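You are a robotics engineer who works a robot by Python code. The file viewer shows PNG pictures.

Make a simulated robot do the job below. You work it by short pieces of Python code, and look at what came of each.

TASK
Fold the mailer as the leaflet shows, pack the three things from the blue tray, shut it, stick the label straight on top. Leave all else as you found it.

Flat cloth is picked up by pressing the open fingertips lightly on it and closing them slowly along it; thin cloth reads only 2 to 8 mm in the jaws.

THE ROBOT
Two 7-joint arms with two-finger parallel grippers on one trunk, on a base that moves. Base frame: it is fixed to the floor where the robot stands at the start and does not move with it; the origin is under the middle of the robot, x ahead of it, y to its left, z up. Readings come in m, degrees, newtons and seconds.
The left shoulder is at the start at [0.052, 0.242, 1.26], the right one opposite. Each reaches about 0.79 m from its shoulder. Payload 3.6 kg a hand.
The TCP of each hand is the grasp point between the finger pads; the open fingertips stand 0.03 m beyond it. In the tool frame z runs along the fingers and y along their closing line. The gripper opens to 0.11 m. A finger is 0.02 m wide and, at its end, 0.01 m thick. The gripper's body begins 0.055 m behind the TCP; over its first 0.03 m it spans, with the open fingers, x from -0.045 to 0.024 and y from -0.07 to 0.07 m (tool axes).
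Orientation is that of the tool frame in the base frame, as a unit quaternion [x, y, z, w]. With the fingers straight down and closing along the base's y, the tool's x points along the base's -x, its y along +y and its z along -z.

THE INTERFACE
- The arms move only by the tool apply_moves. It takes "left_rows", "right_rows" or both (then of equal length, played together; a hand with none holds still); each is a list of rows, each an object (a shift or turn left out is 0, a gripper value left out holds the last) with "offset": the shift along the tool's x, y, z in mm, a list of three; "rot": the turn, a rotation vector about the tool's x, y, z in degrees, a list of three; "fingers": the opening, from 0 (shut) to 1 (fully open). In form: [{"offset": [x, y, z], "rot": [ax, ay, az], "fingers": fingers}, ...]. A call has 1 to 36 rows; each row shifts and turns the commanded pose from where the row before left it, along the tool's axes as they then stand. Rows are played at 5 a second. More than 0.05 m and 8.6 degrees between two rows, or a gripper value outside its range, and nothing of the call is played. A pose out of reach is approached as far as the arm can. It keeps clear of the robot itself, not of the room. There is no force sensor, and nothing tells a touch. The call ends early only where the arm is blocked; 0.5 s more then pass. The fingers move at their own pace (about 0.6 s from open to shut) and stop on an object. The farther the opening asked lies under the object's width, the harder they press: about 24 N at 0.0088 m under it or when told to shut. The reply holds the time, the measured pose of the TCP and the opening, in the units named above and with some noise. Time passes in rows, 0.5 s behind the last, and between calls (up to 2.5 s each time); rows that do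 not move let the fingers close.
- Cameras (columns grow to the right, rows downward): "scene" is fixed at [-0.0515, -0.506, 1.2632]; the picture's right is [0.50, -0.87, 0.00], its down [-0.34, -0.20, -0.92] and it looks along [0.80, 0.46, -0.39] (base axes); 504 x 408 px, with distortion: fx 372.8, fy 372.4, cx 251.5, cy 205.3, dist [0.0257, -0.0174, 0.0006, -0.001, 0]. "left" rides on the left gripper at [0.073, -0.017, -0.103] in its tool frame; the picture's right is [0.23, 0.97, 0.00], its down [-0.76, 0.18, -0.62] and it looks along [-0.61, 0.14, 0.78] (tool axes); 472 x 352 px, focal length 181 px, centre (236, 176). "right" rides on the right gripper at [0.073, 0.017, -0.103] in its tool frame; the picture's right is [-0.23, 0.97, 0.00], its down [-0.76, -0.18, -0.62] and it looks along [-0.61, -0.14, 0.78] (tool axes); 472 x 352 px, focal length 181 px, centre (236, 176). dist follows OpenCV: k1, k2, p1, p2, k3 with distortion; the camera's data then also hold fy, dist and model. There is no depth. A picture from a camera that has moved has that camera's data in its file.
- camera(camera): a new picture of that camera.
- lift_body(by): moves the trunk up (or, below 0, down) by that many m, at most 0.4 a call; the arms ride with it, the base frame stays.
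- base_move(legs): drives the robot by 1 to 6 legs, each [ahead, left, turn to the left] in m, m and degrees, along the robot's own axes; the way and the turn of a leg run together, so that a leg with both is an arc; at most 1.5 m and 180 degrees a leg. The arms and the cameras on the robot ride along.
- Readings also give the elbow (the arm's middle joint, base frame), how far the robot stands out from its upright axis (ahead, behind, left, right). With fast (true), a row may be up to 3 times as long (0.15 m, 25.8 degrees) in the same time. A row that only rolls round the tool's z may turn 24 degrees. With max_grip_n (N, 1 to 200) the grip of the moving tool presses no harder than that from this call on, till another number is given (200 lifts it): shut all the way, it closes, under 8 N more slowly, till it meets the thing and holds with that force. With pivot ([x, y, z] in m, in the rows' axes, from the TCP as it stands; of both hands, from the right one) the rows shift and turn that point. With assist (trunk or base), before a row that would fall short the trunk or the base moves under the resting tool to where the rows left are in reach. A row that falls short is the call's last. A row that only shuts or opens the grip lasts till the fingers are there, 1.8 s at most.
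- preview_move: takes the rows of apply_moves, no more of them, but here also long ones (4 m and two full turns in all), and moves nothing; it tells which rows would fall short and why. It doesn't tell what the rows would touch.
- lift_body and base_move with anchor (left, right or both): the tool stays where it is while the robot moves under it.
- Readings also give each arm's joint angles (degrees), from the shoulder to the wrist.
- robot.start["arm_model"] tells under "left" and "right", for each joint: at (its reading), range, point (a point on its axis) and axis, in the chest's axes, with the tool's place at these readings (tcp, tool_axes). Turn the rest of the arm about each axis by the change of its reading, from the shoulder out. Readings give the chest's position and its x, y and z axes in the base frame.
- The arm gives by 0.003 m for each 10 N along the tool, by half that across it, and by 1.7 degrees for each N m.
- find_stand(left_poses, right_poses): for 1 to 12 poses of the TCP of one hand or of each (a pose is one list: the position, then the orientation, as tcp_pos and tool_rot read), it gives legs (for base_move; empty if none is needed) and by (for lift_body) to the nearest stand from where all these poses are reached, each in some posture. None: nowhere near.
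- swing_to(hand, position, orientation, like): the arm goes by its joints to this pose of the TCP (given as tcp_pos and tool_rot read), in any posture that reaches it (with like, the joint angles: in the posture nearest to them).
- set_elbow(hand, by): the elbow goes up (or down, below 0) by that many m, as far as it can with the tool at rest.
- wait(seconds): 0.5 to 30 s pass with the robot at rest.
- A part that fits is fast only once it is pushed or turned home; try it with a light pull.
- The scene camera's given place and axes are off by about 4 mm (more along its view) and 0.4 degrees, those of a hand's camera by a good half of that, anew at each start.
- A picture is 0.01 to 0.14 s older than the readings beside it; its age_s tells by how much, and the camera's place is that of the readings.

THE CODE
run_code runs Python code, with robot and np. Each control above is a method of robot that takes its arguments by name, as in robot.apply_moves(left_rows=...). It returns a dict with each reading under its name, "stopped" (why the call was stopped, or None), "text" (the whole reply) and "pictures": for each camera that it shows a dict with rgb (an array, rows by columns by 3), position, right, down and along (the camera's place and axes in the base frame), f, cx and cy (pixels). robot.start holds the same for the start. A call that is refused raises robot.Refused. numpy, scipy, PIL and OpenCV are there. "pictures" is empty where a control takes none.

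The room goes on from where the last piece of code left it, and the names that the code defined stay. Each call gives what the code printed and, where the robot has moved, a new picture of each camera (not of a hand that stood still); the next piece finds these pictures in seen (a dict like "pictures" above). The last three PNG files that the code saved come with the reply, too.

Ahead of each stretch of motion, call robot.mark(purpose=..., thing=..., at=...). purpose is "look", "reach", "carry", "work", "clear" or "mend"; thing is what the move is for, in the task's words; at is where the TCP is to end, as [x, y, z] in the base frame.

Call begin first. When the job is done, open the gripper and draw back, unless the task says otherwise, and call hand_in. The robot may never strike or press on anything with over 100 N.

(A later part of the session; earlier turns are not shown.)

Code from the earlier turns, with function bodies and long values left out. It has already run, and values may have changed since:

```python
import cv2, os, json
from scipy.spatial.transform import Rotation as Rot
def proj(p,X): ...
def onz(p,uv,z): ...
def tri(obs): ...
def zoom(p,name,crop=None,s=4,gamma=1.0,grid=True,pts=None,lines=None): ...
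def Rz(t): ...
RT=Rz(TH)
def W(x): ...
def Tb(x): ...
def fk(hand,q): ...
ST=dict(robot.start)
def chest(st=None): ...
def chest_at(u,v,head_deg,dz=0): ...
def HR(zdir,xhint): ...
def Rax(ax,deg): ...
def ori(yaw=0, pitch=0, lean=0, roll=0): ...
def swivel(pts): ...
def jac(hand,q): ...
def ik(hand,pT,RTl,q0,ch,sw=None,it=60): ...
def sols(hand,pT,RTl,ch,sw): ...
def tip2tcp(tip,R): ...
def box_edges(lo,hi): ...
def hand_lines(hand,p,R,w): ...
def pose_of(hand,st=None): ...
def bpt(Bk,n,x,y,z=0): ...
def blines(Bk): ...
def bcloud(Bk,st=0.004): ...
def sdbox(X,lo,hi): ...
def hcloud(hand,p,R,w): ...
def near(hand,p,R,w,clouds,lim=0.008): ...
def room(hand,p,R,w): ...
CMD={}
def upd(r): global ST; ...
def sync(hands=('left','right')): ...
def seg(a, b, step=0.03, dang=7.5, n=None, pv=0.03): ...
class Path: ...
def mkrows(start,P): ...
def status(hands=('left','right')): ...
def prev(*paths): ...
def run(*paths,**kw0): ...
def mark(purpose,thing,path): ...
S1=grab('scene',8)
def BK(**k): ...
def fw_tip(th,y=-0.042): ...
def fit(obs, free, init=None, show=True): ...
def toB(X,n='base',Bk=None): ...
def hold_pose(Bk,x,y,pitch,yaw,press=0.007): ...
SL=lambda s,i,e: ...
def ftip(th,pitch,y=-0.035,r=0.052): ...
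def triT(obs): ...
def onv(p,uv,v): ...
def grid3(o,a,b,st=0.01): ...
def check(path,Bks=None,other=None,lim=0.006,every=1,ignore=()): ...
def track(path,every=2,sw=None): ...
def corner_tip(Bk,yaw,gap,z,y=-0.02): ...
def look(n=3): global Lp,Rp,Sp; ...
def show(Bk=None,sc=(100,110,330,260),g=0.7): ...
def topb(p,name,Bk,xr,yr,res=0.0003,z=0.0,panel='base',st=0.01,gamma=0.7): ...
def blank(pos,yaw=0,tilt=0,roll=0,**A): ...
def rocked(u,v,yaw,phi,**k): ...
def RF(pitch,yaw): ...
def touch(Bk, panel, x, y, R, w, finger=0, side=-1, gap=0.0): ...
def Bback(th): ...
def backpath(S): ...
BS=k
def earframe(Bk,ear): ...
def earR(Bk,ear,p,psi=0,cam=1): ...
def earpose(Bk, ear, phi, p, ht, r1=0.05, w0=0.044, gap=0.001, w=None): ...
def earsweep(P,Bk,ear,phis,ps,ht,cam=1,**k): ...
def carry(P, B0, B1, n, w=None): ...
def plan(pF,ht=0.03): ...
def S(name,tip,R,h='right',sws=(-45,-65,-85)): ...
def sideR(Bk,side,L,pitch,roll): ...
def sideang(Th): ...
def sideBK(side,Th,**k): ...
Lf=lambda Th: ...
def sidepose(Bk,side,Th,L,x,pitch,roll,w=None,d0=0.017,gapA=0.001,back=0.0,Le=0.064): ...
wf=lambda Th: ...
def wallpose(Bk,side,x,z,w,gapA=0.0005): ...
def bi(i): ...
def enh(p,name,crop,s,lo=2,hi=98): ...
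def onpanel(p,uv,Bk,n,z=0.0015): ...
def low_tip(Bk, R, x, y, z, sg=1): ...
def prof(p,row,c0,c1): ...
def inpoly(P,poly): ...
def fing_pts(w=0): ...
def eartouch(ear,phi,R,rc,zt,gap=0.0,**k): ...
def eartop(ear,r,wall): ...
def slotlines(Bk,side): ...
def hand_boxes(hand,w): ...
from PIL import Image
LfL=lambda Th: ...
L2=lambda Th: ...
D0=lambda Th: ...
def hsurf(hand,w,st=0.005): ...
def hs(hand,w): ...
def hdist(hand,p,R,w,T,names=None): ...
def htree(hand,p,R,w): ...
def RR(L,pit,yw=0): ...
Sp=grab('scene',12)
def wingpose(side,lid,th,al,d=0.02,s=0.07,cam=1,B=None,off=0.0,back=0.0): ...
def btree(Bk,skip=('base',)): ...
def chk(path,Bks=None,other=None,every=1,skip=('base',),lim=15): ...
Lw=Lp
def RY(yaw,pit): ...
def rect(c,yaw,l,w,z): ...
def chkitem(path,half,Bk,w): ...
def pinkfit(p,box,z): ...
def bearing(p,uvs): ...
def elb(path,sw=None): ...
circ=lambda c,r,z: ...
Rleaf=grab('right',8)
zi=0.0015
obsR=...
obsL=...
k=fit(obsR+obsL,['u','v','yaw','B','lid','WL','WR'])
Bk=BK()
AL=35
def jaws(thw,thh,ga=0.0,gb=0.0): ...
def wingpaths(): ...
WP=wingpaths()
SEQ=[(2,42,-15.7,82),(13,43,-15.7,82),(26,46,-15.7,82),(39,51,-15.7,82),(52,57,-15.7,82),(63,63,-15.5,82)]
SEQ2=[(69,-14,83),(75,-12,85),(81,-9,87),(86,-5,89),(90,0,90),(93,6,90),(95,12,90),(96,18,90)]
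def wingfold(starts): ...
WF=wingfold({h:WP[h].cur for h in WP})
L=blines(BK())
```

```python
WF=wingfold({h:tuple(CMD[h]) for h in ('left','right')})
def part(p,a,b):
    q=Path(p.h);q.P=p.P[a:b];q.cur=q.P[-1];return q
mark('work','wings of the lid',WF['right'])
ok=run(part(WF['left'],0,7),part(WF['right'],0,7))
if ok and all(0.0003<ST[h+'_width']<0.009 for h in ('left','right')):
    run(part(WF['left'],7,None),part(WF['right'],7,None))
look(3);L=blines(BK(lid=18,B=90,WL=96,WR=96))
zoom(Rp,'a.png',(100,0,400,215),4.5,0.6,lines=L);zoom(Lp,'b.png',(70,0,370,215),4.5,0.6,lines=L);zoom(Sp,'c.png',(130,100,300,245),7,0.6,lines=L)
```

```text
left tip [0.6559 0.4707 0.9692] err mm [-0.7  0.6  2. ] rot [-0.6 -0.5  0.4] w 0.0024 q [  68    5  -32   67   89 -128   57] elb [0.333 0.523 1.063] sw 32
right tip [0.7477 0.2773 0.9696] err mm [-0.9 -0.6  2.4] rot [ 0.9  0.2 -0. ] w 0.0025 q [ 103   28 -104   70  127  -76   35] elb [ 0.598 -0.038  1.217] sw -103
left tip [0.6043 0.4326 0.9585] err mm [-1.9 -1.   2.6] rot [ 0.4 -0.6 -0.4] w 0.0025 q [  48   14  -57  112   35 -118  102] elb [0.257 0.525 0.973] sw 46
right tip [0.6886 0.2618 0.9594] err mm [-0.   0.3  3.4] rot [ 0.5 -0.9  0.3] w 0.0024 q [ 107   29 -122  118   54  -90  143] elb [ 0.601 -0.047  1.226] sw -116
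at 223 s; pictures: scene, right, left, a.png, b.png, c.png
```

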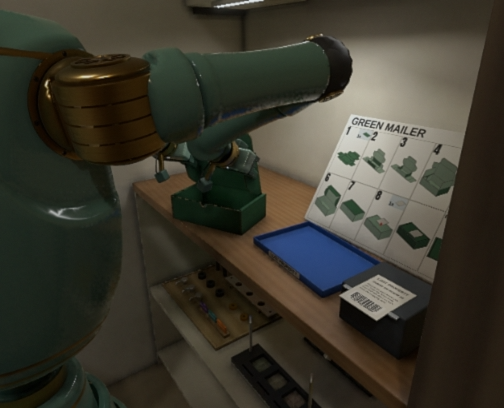

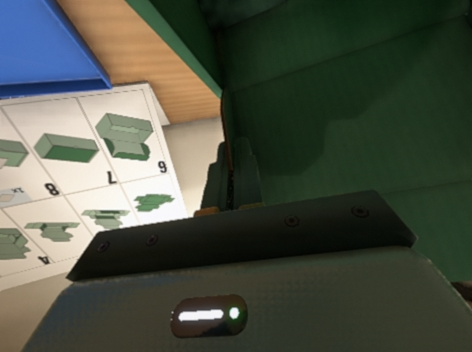

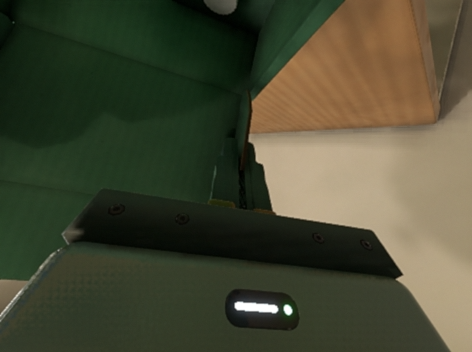

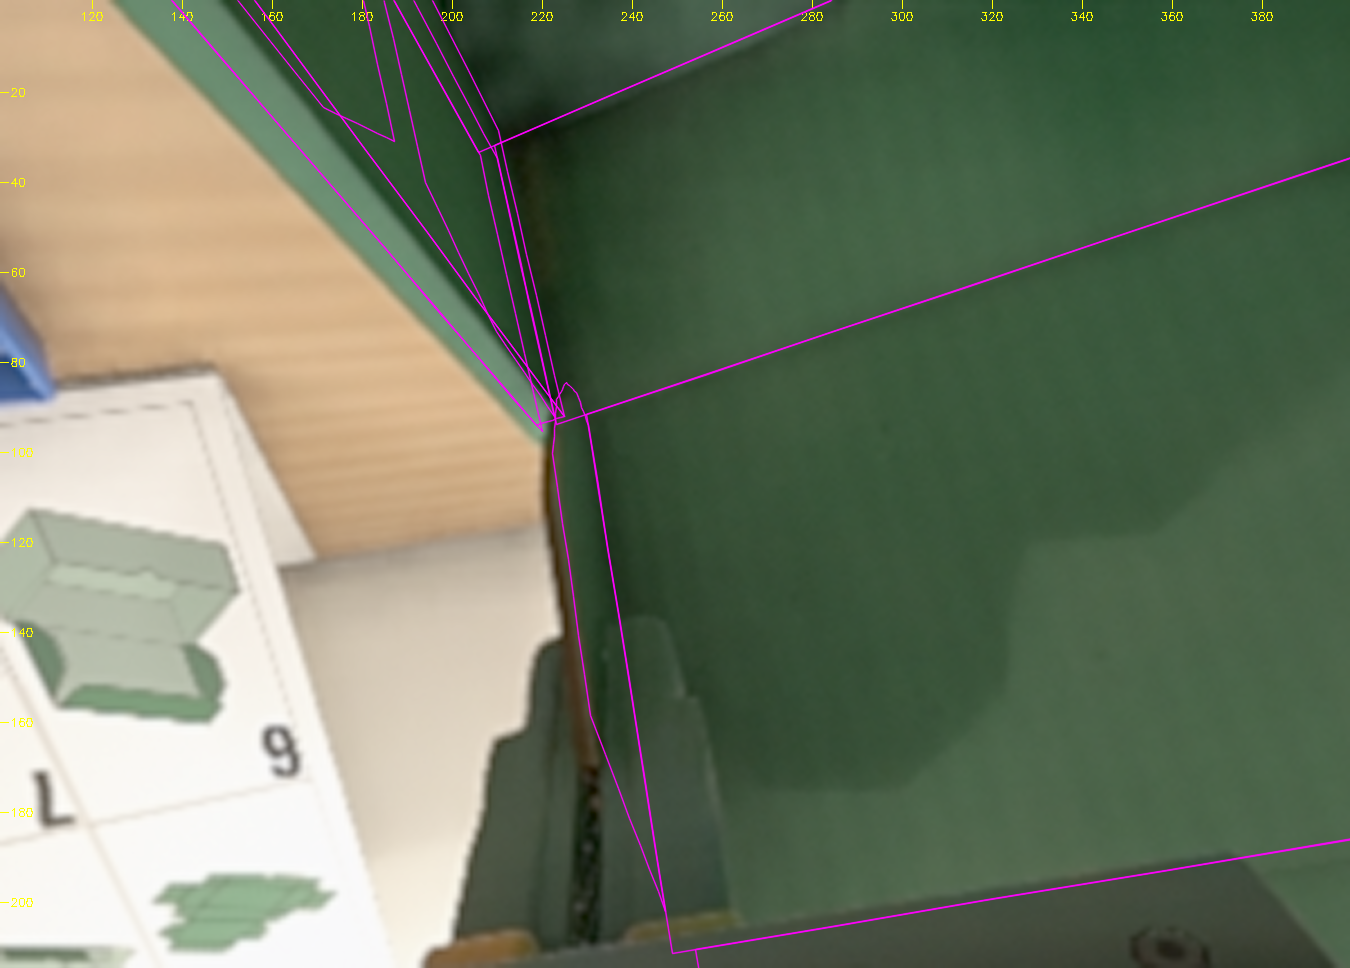

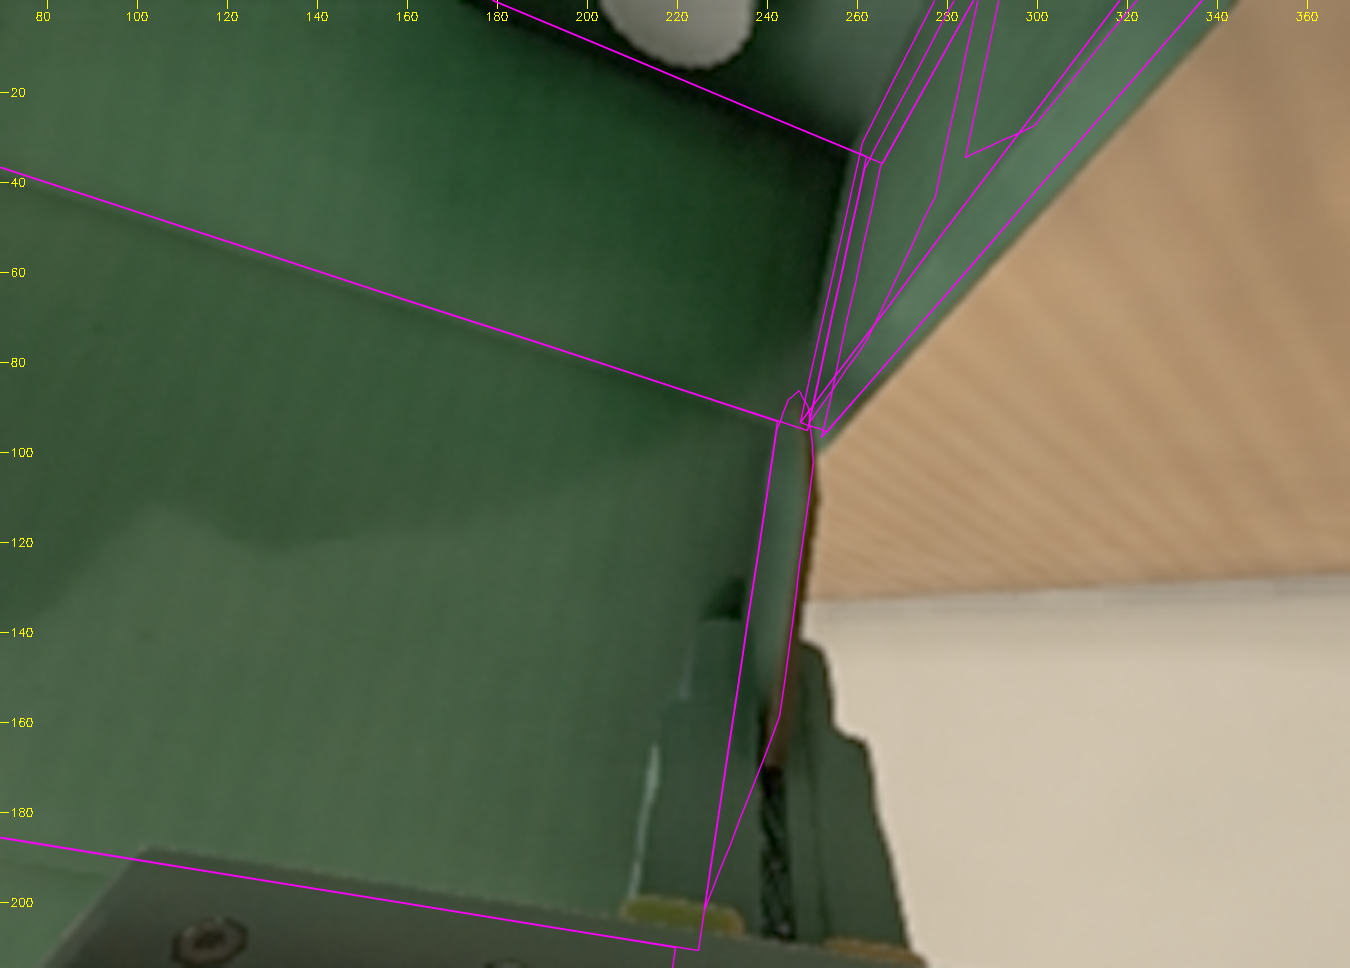

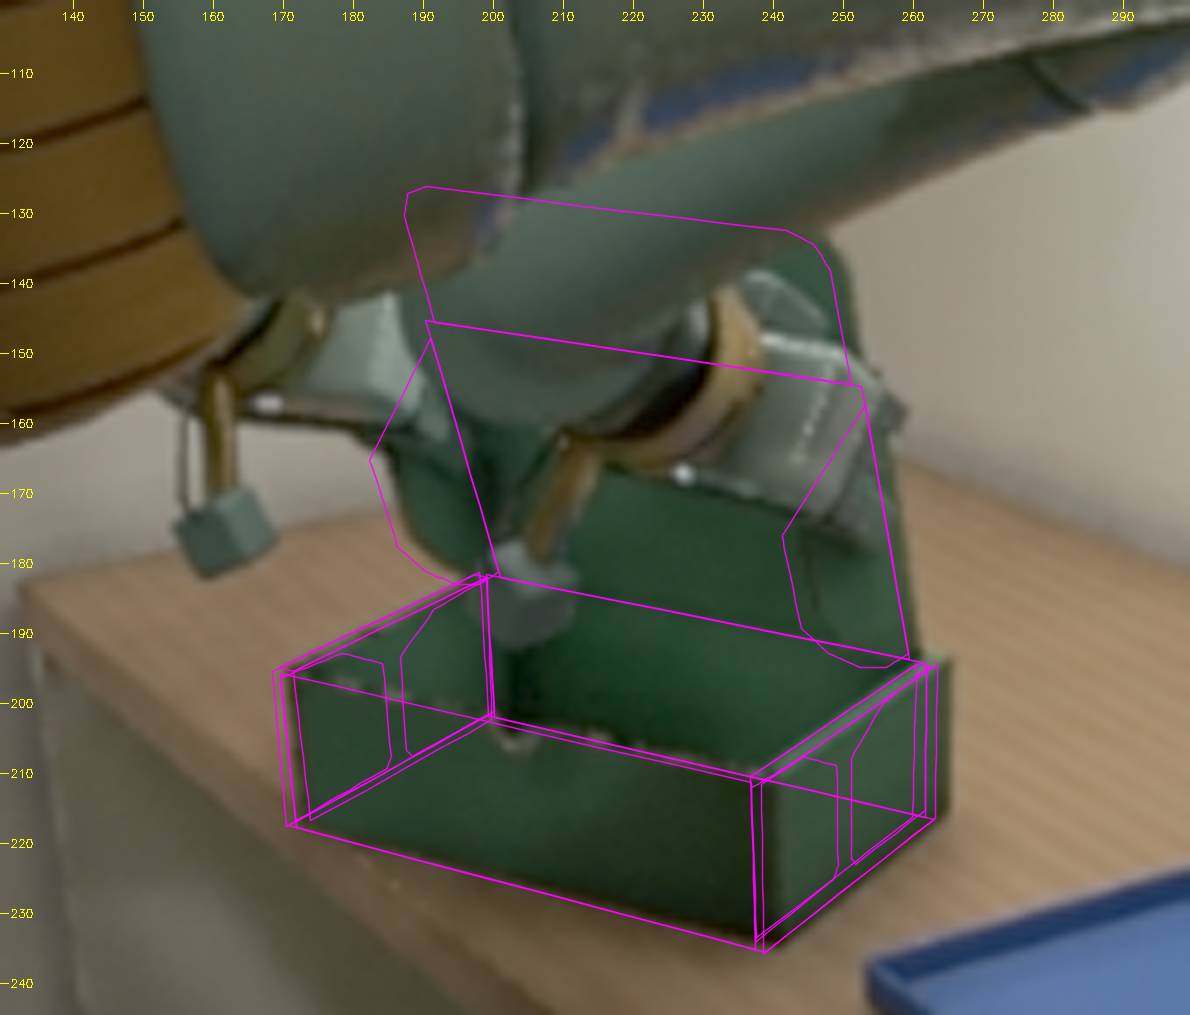

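```python
def lidmove(angles):
    out=[]
    for side,h in (('L','left'),('R','right')):
        p=Path(h)
        for lid in angles:
            t,R=wingpose(side,lid,96,AL,cam=-1,B=90);p.to(t,R,0.0,n=1)
        out.append(p)
    return out
a,b=lidmove((24,30,36,42,49));prev(a,b)
mark('work','lid of the mailer',b)
ok=run(part(a,0,3),part(b,0,3))
def err(h): p,R=pose_of(h);return np.linalg.norm(p-CMD[h][0]),np.degrees(np.linalg.norm(Rot.from_matrix(R@CMD[h][1].T).as_rotvec()))
print(err('left'),err('right'))
phi=36
if ok and all(err(h)[0]<0.0045 and err(h)[1]<1.6 for h in ('left','right')):
    run(part(a,3,None),part(b,3,None));phi=49
look(4);L=blines(BK(lid=phi,B=90,WL=96,WR=96))
zoom(Rp,'a.png',(100,0,400,215),4.5,0.5,lines=L);zoom(Lp,'b.png',(70,0,370,215),4.5,0.5,lines=L);zoom(Sp,'c.png',(130,100,300,245),7,0.6,lines=L)
```

```text
left 5 every row is in reach
right 5 every row is in reach
left tip [0.5902 0.4256 0.9449] err mm [-0.9 -0.8  3.4] rot [ 0.3 -0.5 -0. ] w 0.0025 q [  46   20  -71  113    7 -107  112] elb [0.222 0.543 0.965] sw 55
right tip [0.6726 0.2555 0.9448] err mm [-1.   1.2  3.4] rot [ 0.5 -0.5  0.3] w 0.0024 q [  87   31 -117  120   31 -111  154] elb [ 0.595 -0.063  1.134] sw -104
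(np.float64(0.0033995461431977764), np.float64(0.5691060717029442)) (np.float64(0.0033437692616564564), np.float64(0.8106550546984806))
left tip [0.5826 0.4224 0.9285] err mm [-0.8 -0.3  1.1] rot [ 0.4 -0.3 -0.1] w 0.0025 q [  44   21  -80  108  -13 -102  123] elb [0.214 0.545 0.96 ] sw 59
right tip [0.6657 0.251  0.9299] err mm [-0.   0.4  2.5] rot [ 0.5 -0.4  0.1] w 0.0024 q [  74   31 -114  115   11 -117  157] elb [ 0.573 -0.069  1.077] sw -98
at 225 s; pictures: scene, right, left, a.png, b.png, c.png
```

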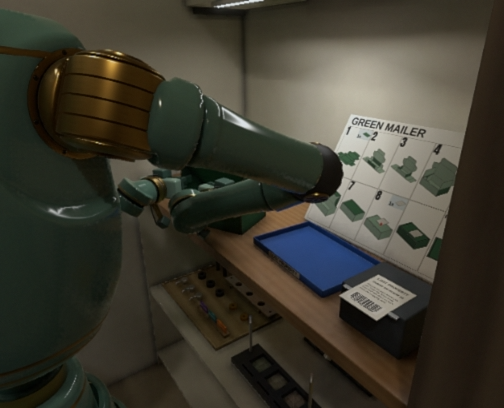

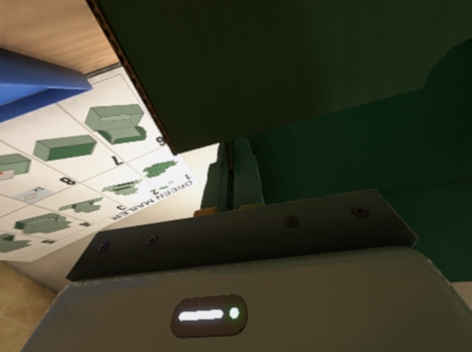

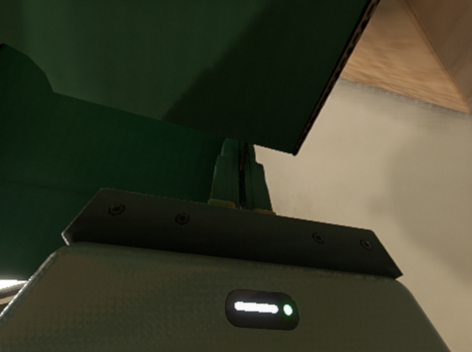

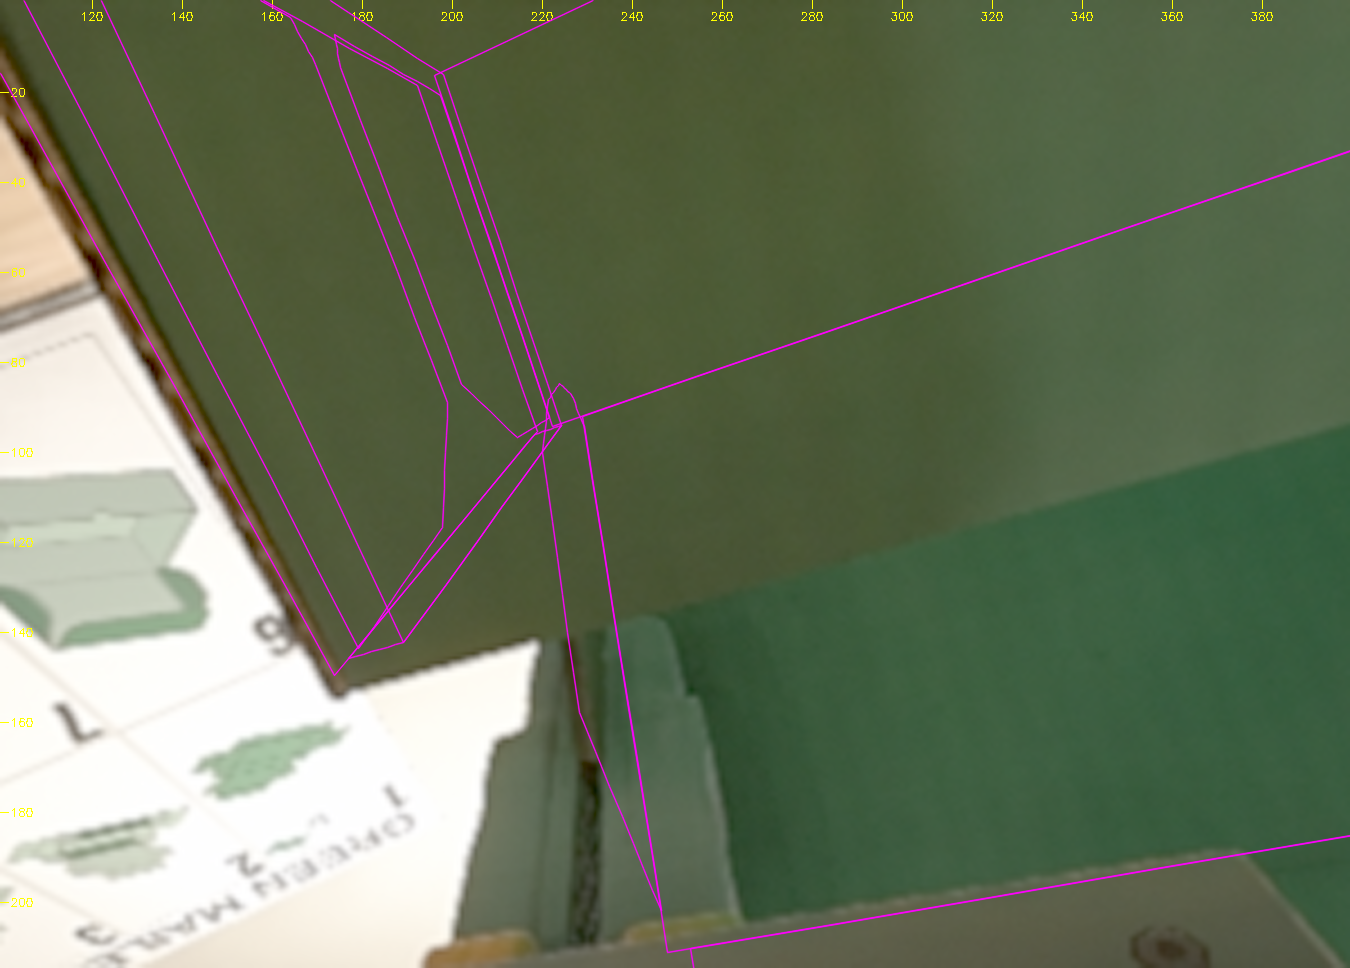

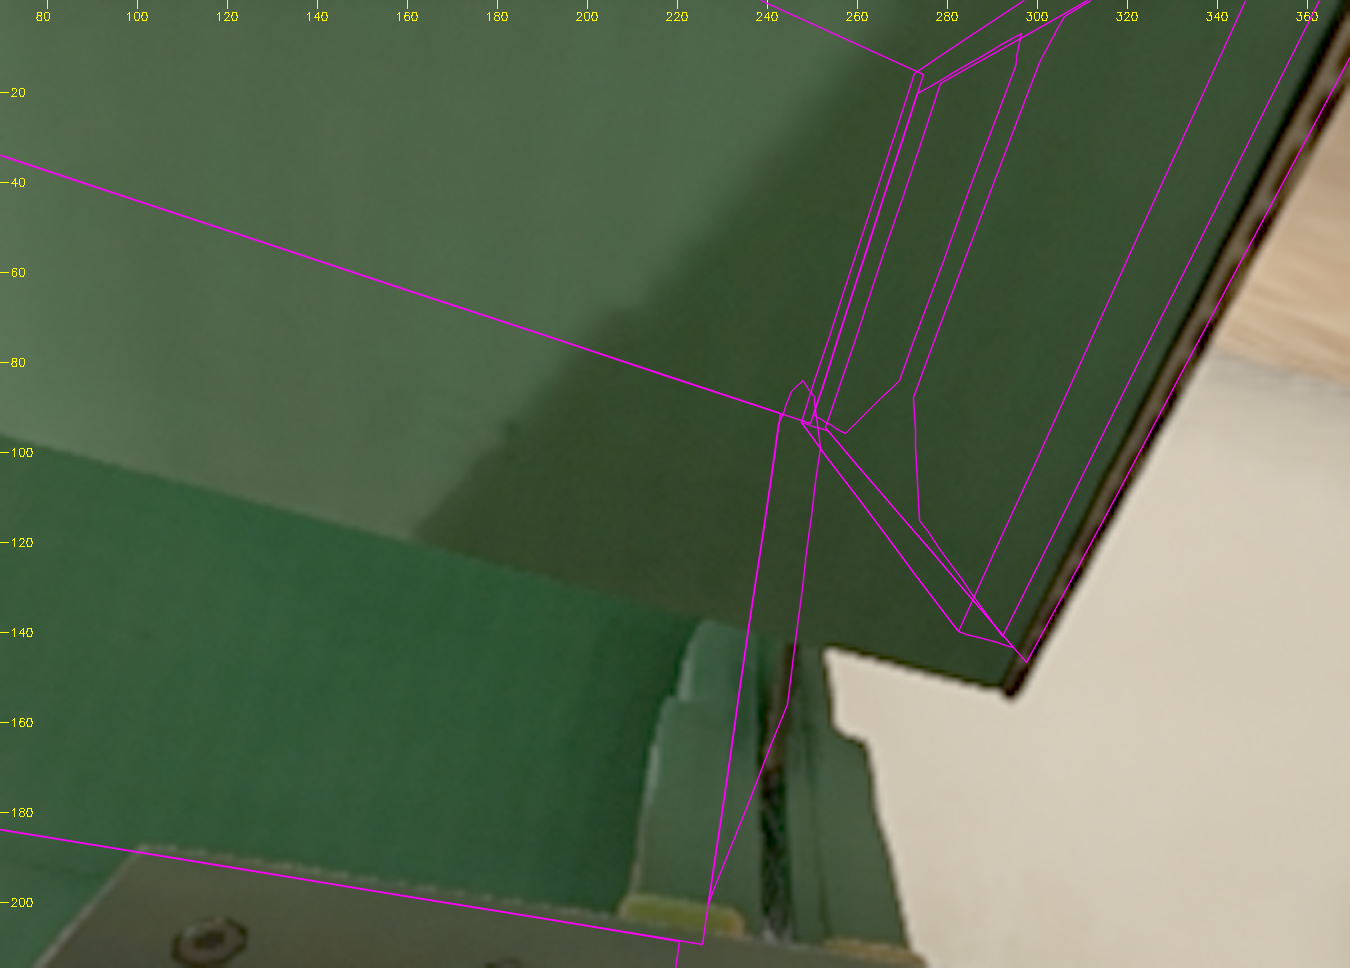

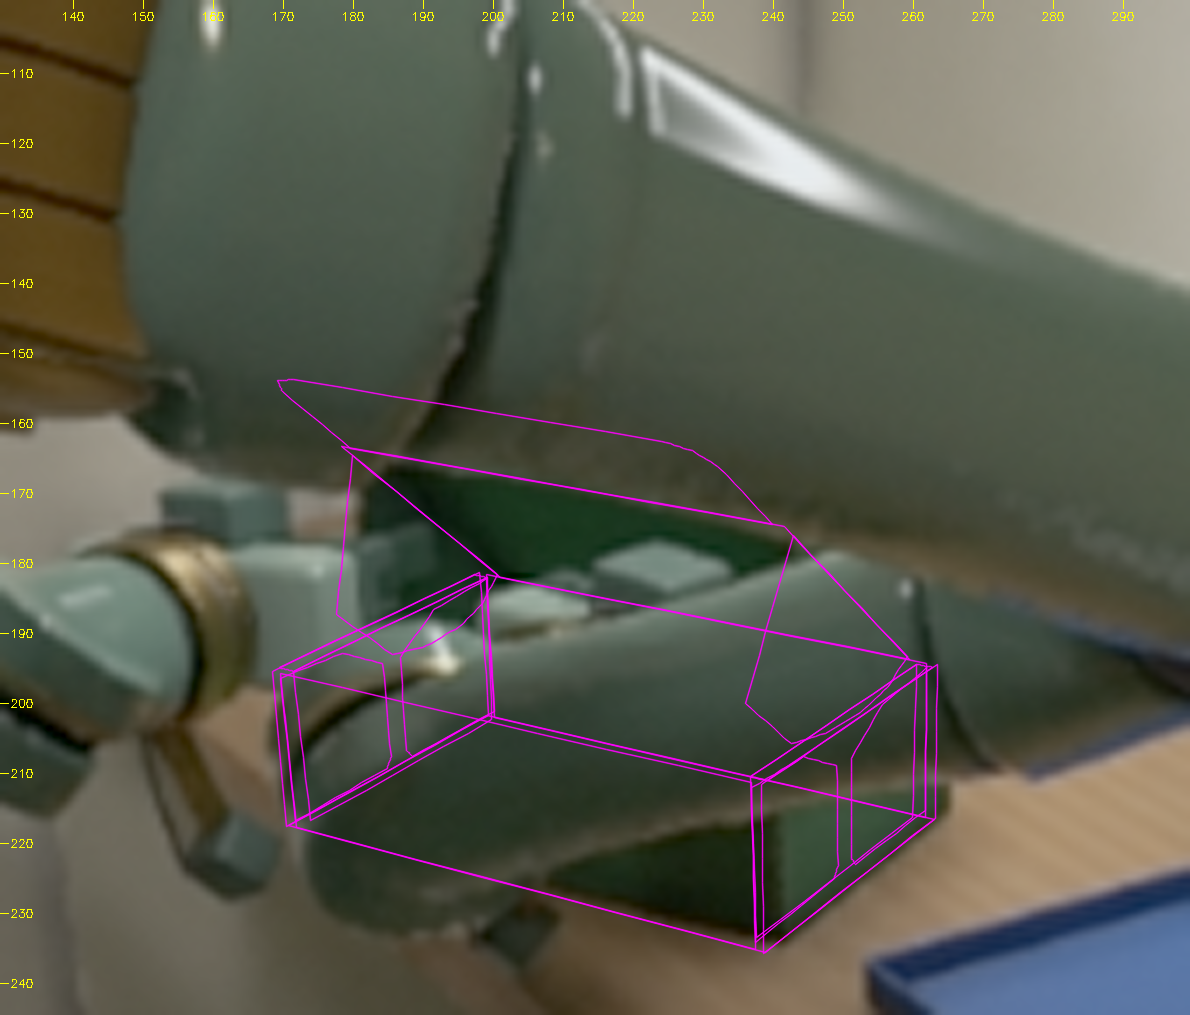

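```python
BS.update(B=90,lid=49,WL=92,WR=92)
# rectify the leaflet from the close right-hand picture
o=np.array([0.811,0.189,0.83]);ex=np.array([0,-1.0,0]);ey=np.array([0.959,0.19,1.097])-o;ey/=np.linalg.norm(ey)
def rectify(p,x0,x1,y0,y1,s=3000):
    X,Y=np.meshgrid(np.arange(x0,x1,1/s),np.arange(y1,y0,-1/s));Pw=(o+X[...,None]*ex+Y[...,None]*ey).reshape(-1,3)
    uv=proj(p,Pw@RT.T).reshape(*X.shape,2).astype(np.float32);img=p['f32'] if 'f32' in p else p['rgb'].astype(np.float32)
    return np.clip(cv2.remap(img,uv[...,0],uv[...,1],cv2.INTER_CUBIC),0,255).astype(np.uint8)
Image.fromarray(rectify(Rleaf,0.1,0.48,0.0,0.17)).save('a.png')
Image.fromarray(rectify(Lw,0.0,0.5,0.0,0.31,2200)).save('b.png')
Image.fromarray(rectify(S1,0.0,0.45,0.0,0.31,2400)).save('c.png')
```

```text
at 225 s; pictures: a.png, b.png, c.png
```

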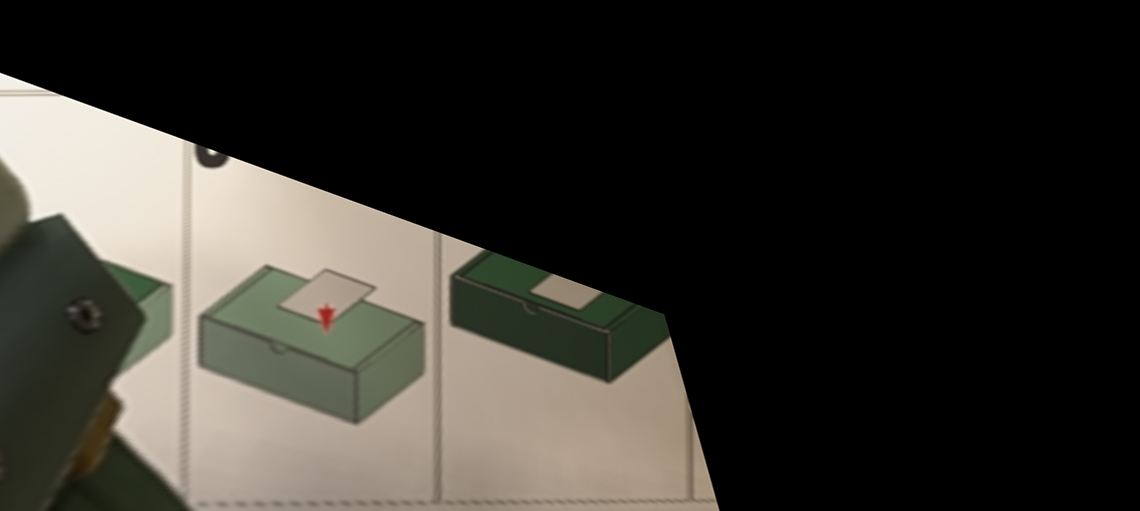

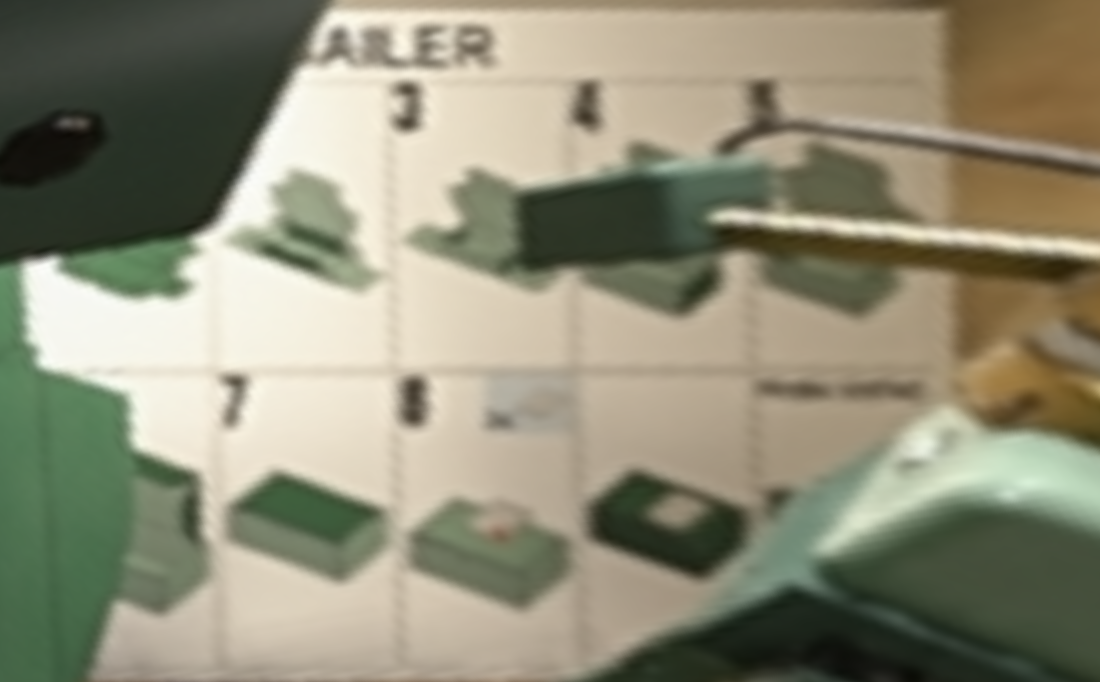

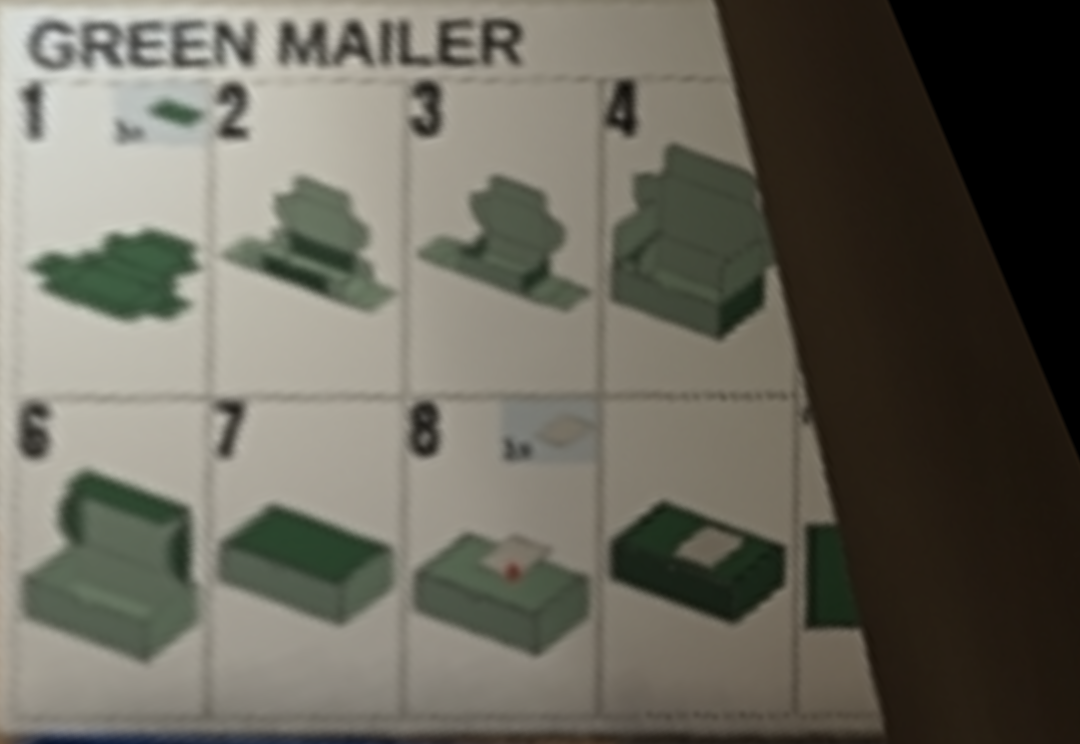

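```python
Bk=BK();Rb=Bk['base'][0];YT=0.0
def tuckpose(phi,th,psi=None,w=None,a=0.046,b=0.046,H=(0.0645,0.0655),r=0.002,lift=0.0):
    f,t=np.radians(phi),np.radians(phi+th);es=np.array([-np.sin(f),np.cos(f)]);no=np.array([np.cos(f),np.sin(f)]);et=np.array([-np.sin(t),np.cos(t)]);nt=np.array([np.cos(t),np.sin(t)])
    C=np.array(H)+0.124*es;PA=C-a*es+(0.0015+r)*no;PB=C+b*et+(0.0015+r)*nt
    if psi is None: psi=phi+th/2;w=np.linalg.norm(PA-PB)-2*r
    ps=np.radians(psi);h=np.array([np.cos(ps),np.sin(ps)]);j=np.array([np.sin(ps),-np.cos(ps)])
    if phi+th<psi: PB=PB+nt*(0.01-2*r)*np.sin(np.radians(psi-phi-th))   # outer tip edge touches first
    c=PB+(w/2+r)*j-r*h+lift*h
    z=-np.array([h[0],0,h[1]]);x=np.array([0,1.0,0])
    return bpt(Bk,'base',c[0],YT,c[1]),Rb@np.stack([x,np.cross(z,x),z],1),w
for ph,th,ps in ((49,0,80),(49,20,80),(49,40,80),(49,62,None),(51,80,None),(53,95,None),(56,108,None),(68,108,None)):
    t,R,w=tuckpose(ph,th,ps,0.079);print(ph,th,toB(t,'base',Bk).round(4),round(w,4))
t,R,w=tuckpose(49,0,80,0.079,lift=0.012)
c=CMD['left'];t0=Path('left').tip
pl=Path('left').grip(0.018).hold(1).to(t0-0.03*c[1][:,2],n=1)
pl.via([t0-0.07*c[1][:,2]+Rb@[0,0.005,0.005],bpt(Bk,'base',-0.10,0.15,0.20),bpt(Bk,'base',-0.04,0.05,0.235),t],R,w,n=19,rs=(0.12,0.97))
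chk(pl,Bk,Path('right'),lim=25);track(pl);elb(pl);prev(pl)
print(np.degrees(np.linalg.norm(Rot.from_matrix(c[1].T@R).as_rotvec())))
```

```text
49 0 [-0.019  -0.      0.1728] 0.079
49 20 [-0.0298  0.      0.1585] 0.079
49 40 [-0.0345  0.      0.142 ] 0.079
49 62 [-0.033  -0.      0.1245] 0.0785
51 80 [-0.0314 -0.      0.1147] 0.071
53 95 [-0.0284  0.      0.1071] 0.0633
56 108 [-0.0256  0.      0.0999] 0.0557
68 108 [-0.0308 -0.      0.0804] 0.0557
  left 0 ['finp-WL 6']
  left 1 ['finp-WL 6']
  left 2 ['tipp-WL 5']
  left 3 ['tipp-WL 9']
  left 4 ['tipm-WL 19']
  left 18 ['tipm-tuck 23']
  left 19 ['tipm-tuck 20']
  left 20 ['tipm-tuck 16']
  left 21 ['tipm-tuck 11']
left ik err 0.013 min [  43.   -9.  -86.   51.  -12. -151.   28.] max [  87.   39.  -51.  144.  133. -102.  127.] end [  87.   -9.  -58.   51.  131. -151.   28.] elbow vmax 0.627 zmin 0.957
elbow vmin [0.386 0.451 1.157] end q [  87.   -9.  -58.   51.  131. -151.   28.] 0.0001
left 22 left hand would fall short: row 10, 11 (row 10: joint 4 at its end (1 is at the shoulder); short by 0.018 m and 7.0 degrees; another posture of the arm reaches the last pose; with assist the robot looks for a place from which the rows are in reach)
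127.10388020262772
at 225 s; pictures: scene
```

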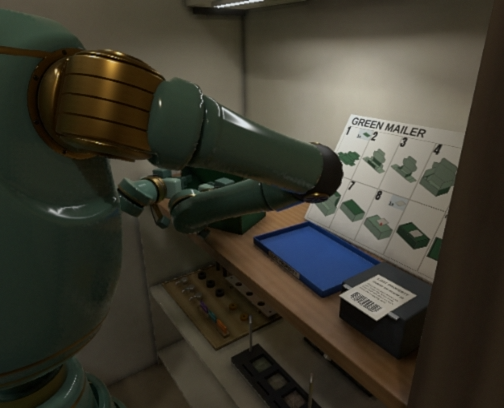

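```python
print(toB(t0,'base',Bk))
def Lpath(v1,v2,rs,n=18):
    pl=Path('left').grip(0.018).hold(1).to(t0-0.025*c[1][:,2],n=1).to(t0-0.047*c[1][:,2]+Rb@[0,0.002,0.002],n=1)
    pl.via([bpt(Bk,'base',*v1),bpt(Bk,'base',*v2),t+Rb@[0,0.03,0.02],t],R,w,n=n,rs=rs);return pl
for v1,v2,rs in (((-0.06,0.17,0.105),(-0.0,0.19,0.2),(0.05,0.92)),((-0.062,0.18,0.11),(-0.02,0.17,0.21),(0.0,0.87))):
    pl=Lpath(v1,v2,rs);print(v1,v2);chk(pl,Bk,Path('right'),lim=18);track(pl,every=1);prev(pl)
```

```text
[-0.0014  0.0954  0.0964]
(-0.06, 0.17, 0.105) (-0.0, 0.19, 0.2)
  left 0 ['finp-WL 6']
  left 1 ['finp-WL 6']
  left 2 ['tipp-WL 6']
  left 3 ['tipp-WL 9']
  left 4 ['tipm-WL 8']
  left 20 ['tipm-tuck 18']
  left 21 ['tipm-tuck 11']
left ik err 0.000 min [  34.   -9.  -85.   51.  -12. -155.   28.] max [ 87.  46. -44. 136. 136. -83. 127.] end [  87.   -9.  -58.   51.  131. -151.   28.] elbow vmax 0.649 zmin 0.956
left 22 every row is in reach
(-0.062, 0.18, 0.11) (-0.02, 0.17, 0.21)
  left 0 ['finp-WL 6']
  left 1 ['finp-WL 6']
  left 2 ['tipp-WL 6']
  left 3 ['tipp-WL 9']
  left 4 ['tipm-WL 11']
  left 20 ['tipm-tuck 18']
  left 21 ['tipm-tuck 11']
left ik err 0.000 min [  34.   -9.  -85.   51.  -12. -159.   28.] max [ 87.  46. -44. 138. 141. -85. 127.] end [  87.   -9.  -58.   51.  131. -151.   28.] elbow vmax 0.649 zmin 0.956
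left 22 every row is in reach
at 225 s; pictures: scene
```

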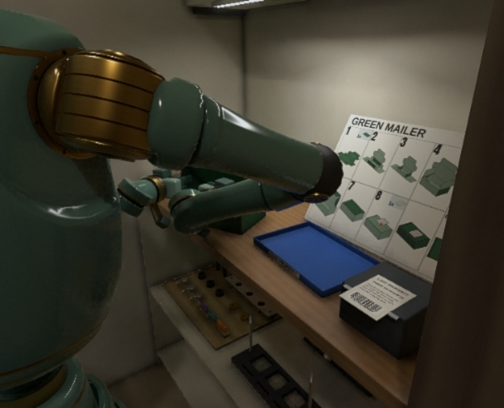

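```python
pl=Path('left').grip(0.018).hold(1).to(t0-0.027*c[1][:,2],n=1).to(t0-0.053*c[1][:,2]+Rb@[0,0.002,0.002],n=1)
pl.via([bpt(Bk,'base',-0.066,0.17,0.105),bpt(Bk,'base',0.0,0.19,0.2),t+Rb@[0,0.03,0.022],t],R,w,n=18,rs=(0.05,0.92));prev(pl)
mark('reach','tuck flap of the lid',pl);run(pl);status(['right'])
look(4);show(BK(),sc=(130,100,300,245))
```

```text
left 22 every row is in reach
left tip [0.6105 0.3304 1.0156] err mm [-0.1  0.5 -0. ] rot [-0.1 -0.2  0.1] w 0.0794 q [ 102   -4  -90   52  143 -120    9] elb [0.385 0.473 1.222] sw 96
right tip [0.6659 0.2504 0.9298] err mm [ 0.1 -0.1  2.4] rot [ 0.5 -0.4  0.1] w 0.0024 q [  74   31 -114  115   11 -117  157] elb [ 0.573 -0.069  1.077] sw -98
at 231 s; pictures: scene, left, a.png, b.png, c.png
```

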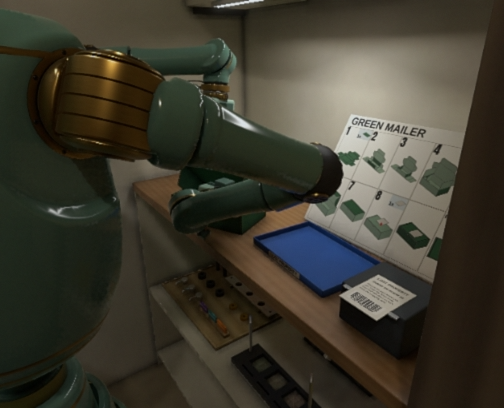

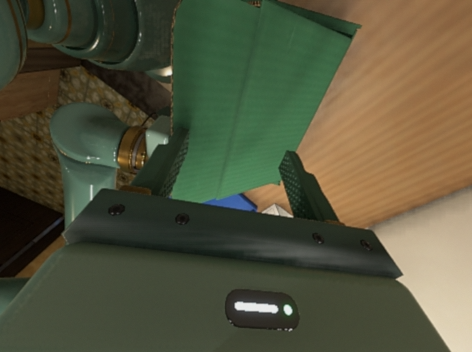

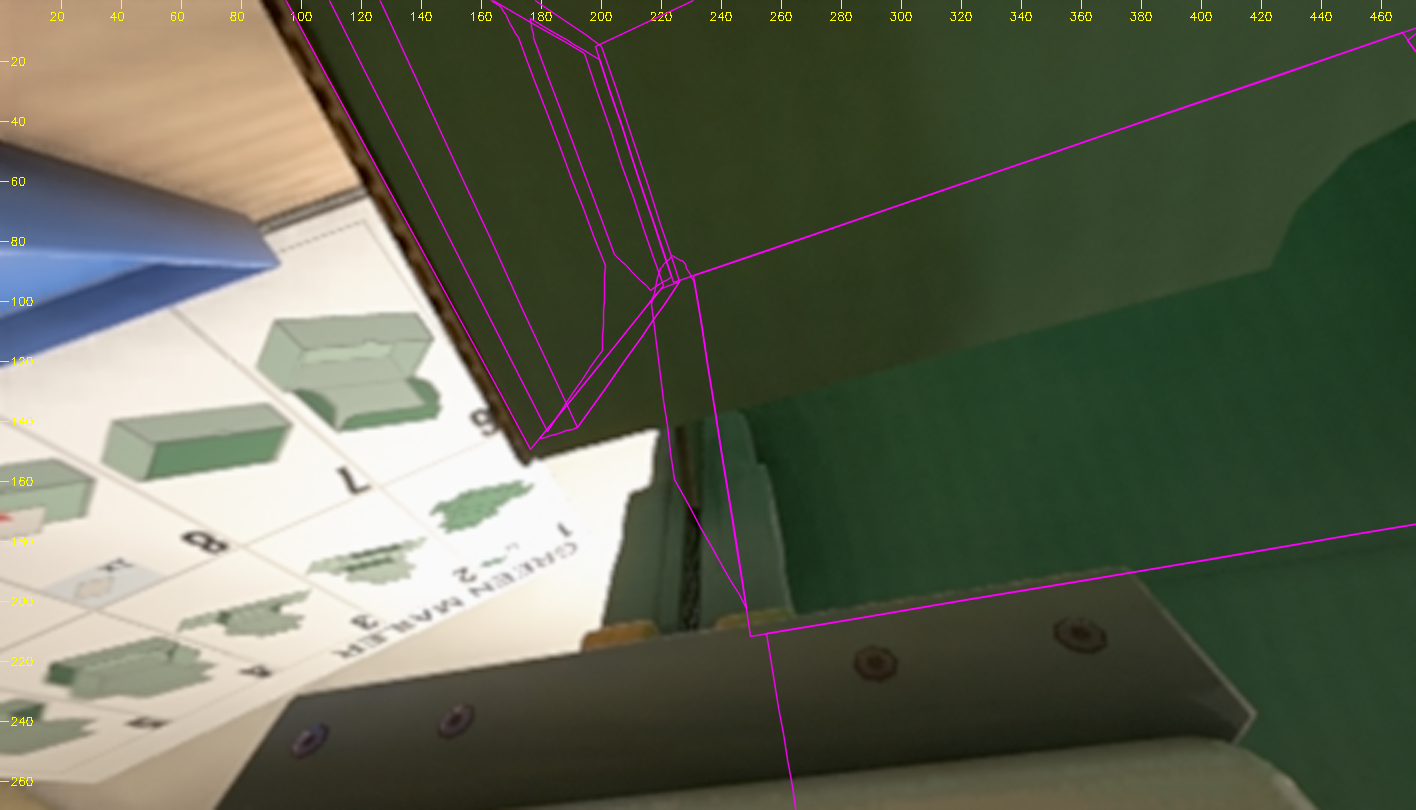

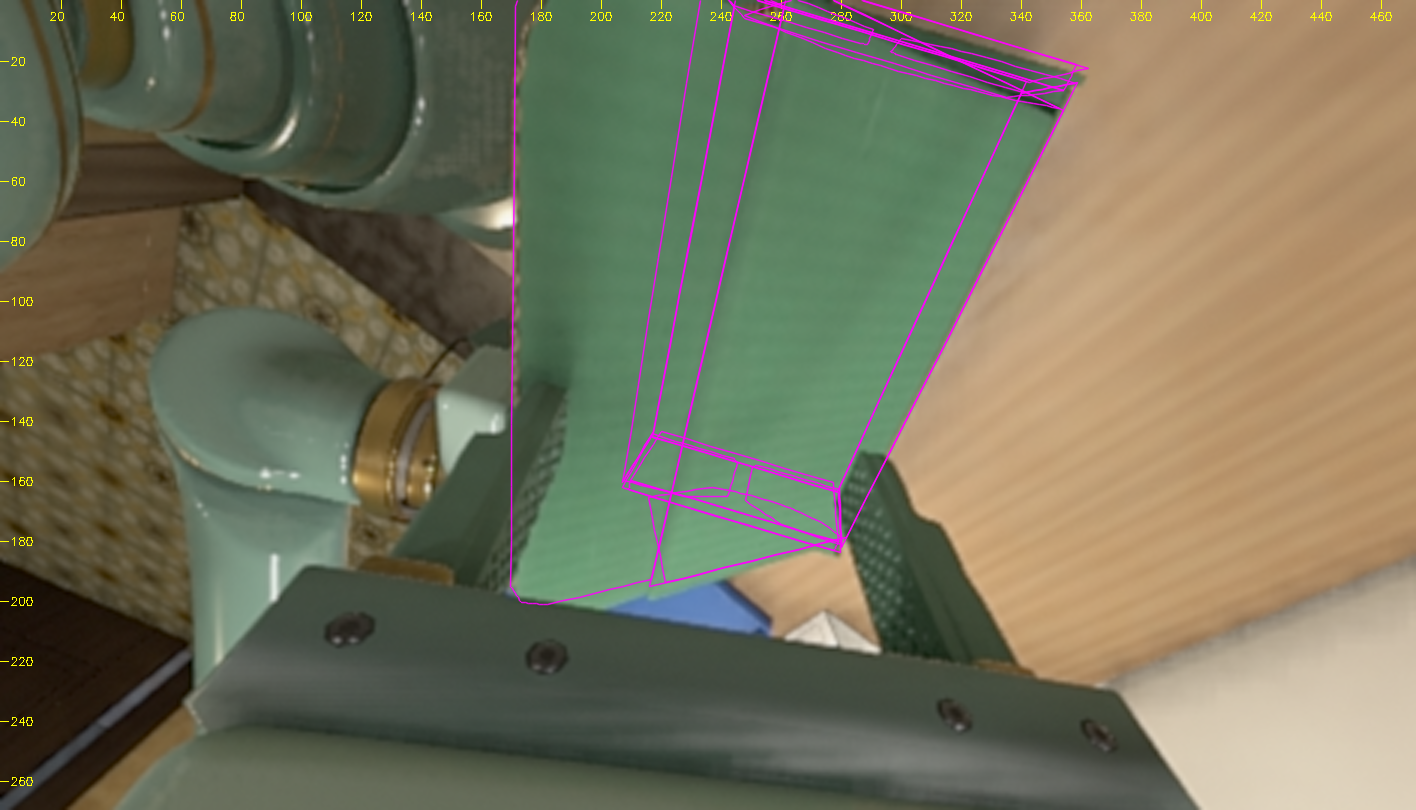

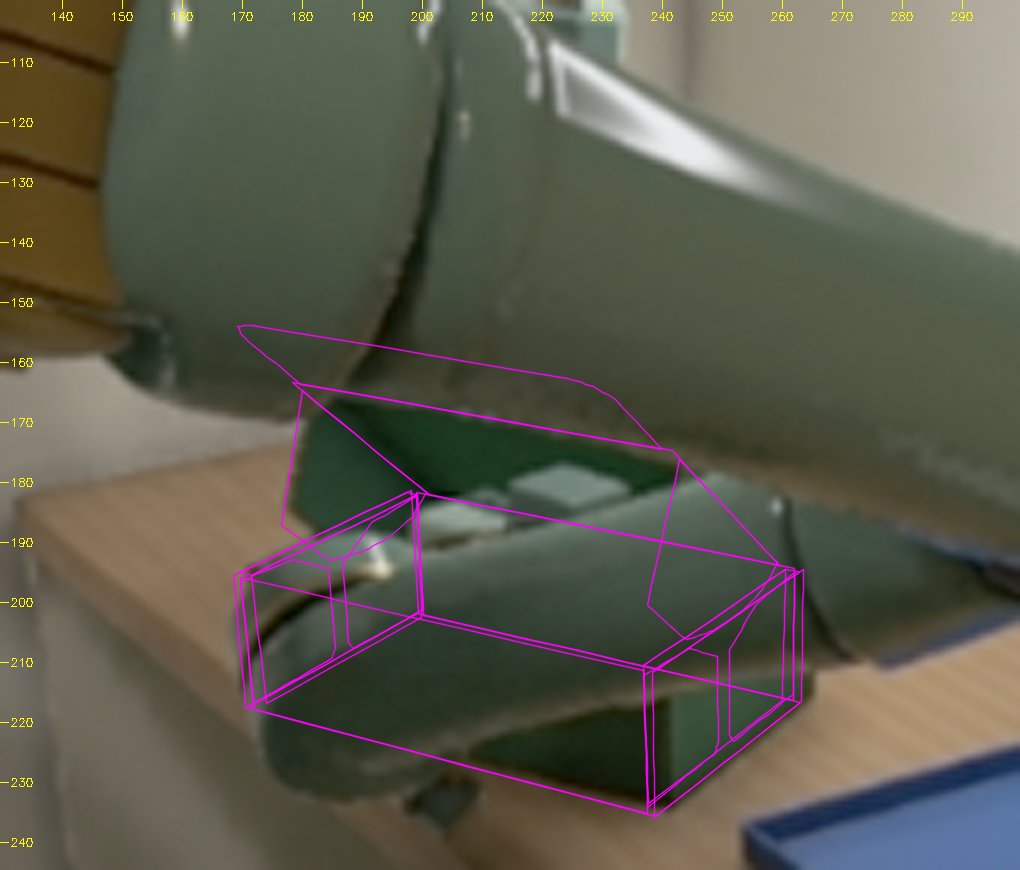

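```python
def labR(yaw,tilt,cam):
    # fingers point along counter direction yaw, nose down by tilt, jaws closing vertically; cam=+1 camera to the left, -1 to the right
    z=Rax([0,0,1],yaw)@np.array([np.cos(np.radians(tilt)),0,-np.sin(np.radians(tilt))]);x=cam*Rax([0,0,1],yaw)@np.array([0,1.0,0])
    return np.stack([x,np.cross(z,x),z],1)
for cam in (1,-1):
    for nm,tp,R in (('pick',[0.573,-0.199,0.904],labR(0,0,cam)),('pre',[0.52,-0.199,0.904],labR(0,0,cam)),('place',bpt(Bk,'base',-0.032,-0.019,0.083),labR(25.6,10,cam))):
        print('cam',cam);S(nm,tp,R,'right',sws=(-30,-60,-95))
```

```text
cam 1
pick -30 [([-31, -16, 50, 123, -70, 29, 165], [0.1, -0.07, 0.95]), ([-31, -16, 50, 123, 125, -29, -1], [0.1, -0.07, 0.95])]
pick -60 [([-48, 4, 32, 123, -146, -17, -86], [0.08, -0.19, 1.0]), ([-48, 4, 32, 123, 24, 17, 86], [0.08, -0.18, 1.0])]
pick -95 [([-61, 31, 17, 123, -87, -49, -116], [0.14, -0.3, 1.08]), ([-61, 31, 17, 123, 67, 49, 38], [0.14, -0.3, 1.08])]
cam 1
pre -30 []
pre -60 [([-48, -12, 40, 125, -27, 26, 129], [0.04, -0.11, 1.01])]
pre -95 [([-63, 13, 22, 125, -115, -39, -102], [0.07, -0.24, 1.08]), ([-63, 13, 22, 125, 45, 39, 58], [0.07, -0.24, 1.07])]
cam 1
place -30 [([19, 15, -56, 113, 106, 77, -44], [0.38, -0.07, 0.9])]
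place -60 [([43, 24, -83, 113, -10, -101, -153], [0.49, -0.07, 0.96]), ([43, 24, -83, 113, 107, 101, -36], [0.49, -0.07, 0.96])]
place -95 [([73, 19, -115, 113, 21, -125, -115], [0.56, -0.01, 1.06]), ([73, 19, -115, 113, 114, 125, -23], [0.56, -0.01, 1.06])]
cam -1
pick -30 [([-31, -15, 50, 123, -70, 29, -15], [0.1, -0.07, 0.95])]
pick -60 [([-48, 4, 32, 123, -146, -17, 94], [0.08, -0.19, 1.0]), ([-48, 4, 32, 123, 24, 17, -94], [0.08, -0.18, 1.0])]
pick -95 [([-61, 31, 17, 123, -88, -49, 64], [0.14, -0.3, 1.08]), ([-61, 31, 17, 123, 67, 49, -142], [0.14, -0.3, 1.08])]
cam -1
pre -30 []
pre -60 [([-48, -12, 40, 125, -27, 26, -51], [0.04, -0.11, 1.01])]
pre -95 [([-63, 13, 22, 125, -115, -39, 78], [0.07, -0.24, 1.07]), ([-63, 13, 22, 125, 45, 39, -122], [0.07, -0.24, 1.07])]
cam -1
place -30 [([19, 15, -56, 113, -30, -77, -1], [0.38, -0.07, 0.9]), ([19, 15, -56, 113, 106, 77, 136], [0.38, -0.07, 0.9])]
place -60 [([43, 24, -83, 113, -10, -101, 27], [0.49, -0.07, 0.96]), ([43, 24, -83, 113, 107, 101, 144], [0.49, -0.07, 0.96])]
place -95 [([73, 19, -115, 113, 21, -125, 65], [0.56, -0.01, 1.06]), ([73, 19, -115, 113, 114, 125, 157], [0.56, -0.01, 1.06])]
at 231 s; pictures: none, as the robot has not moved
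```

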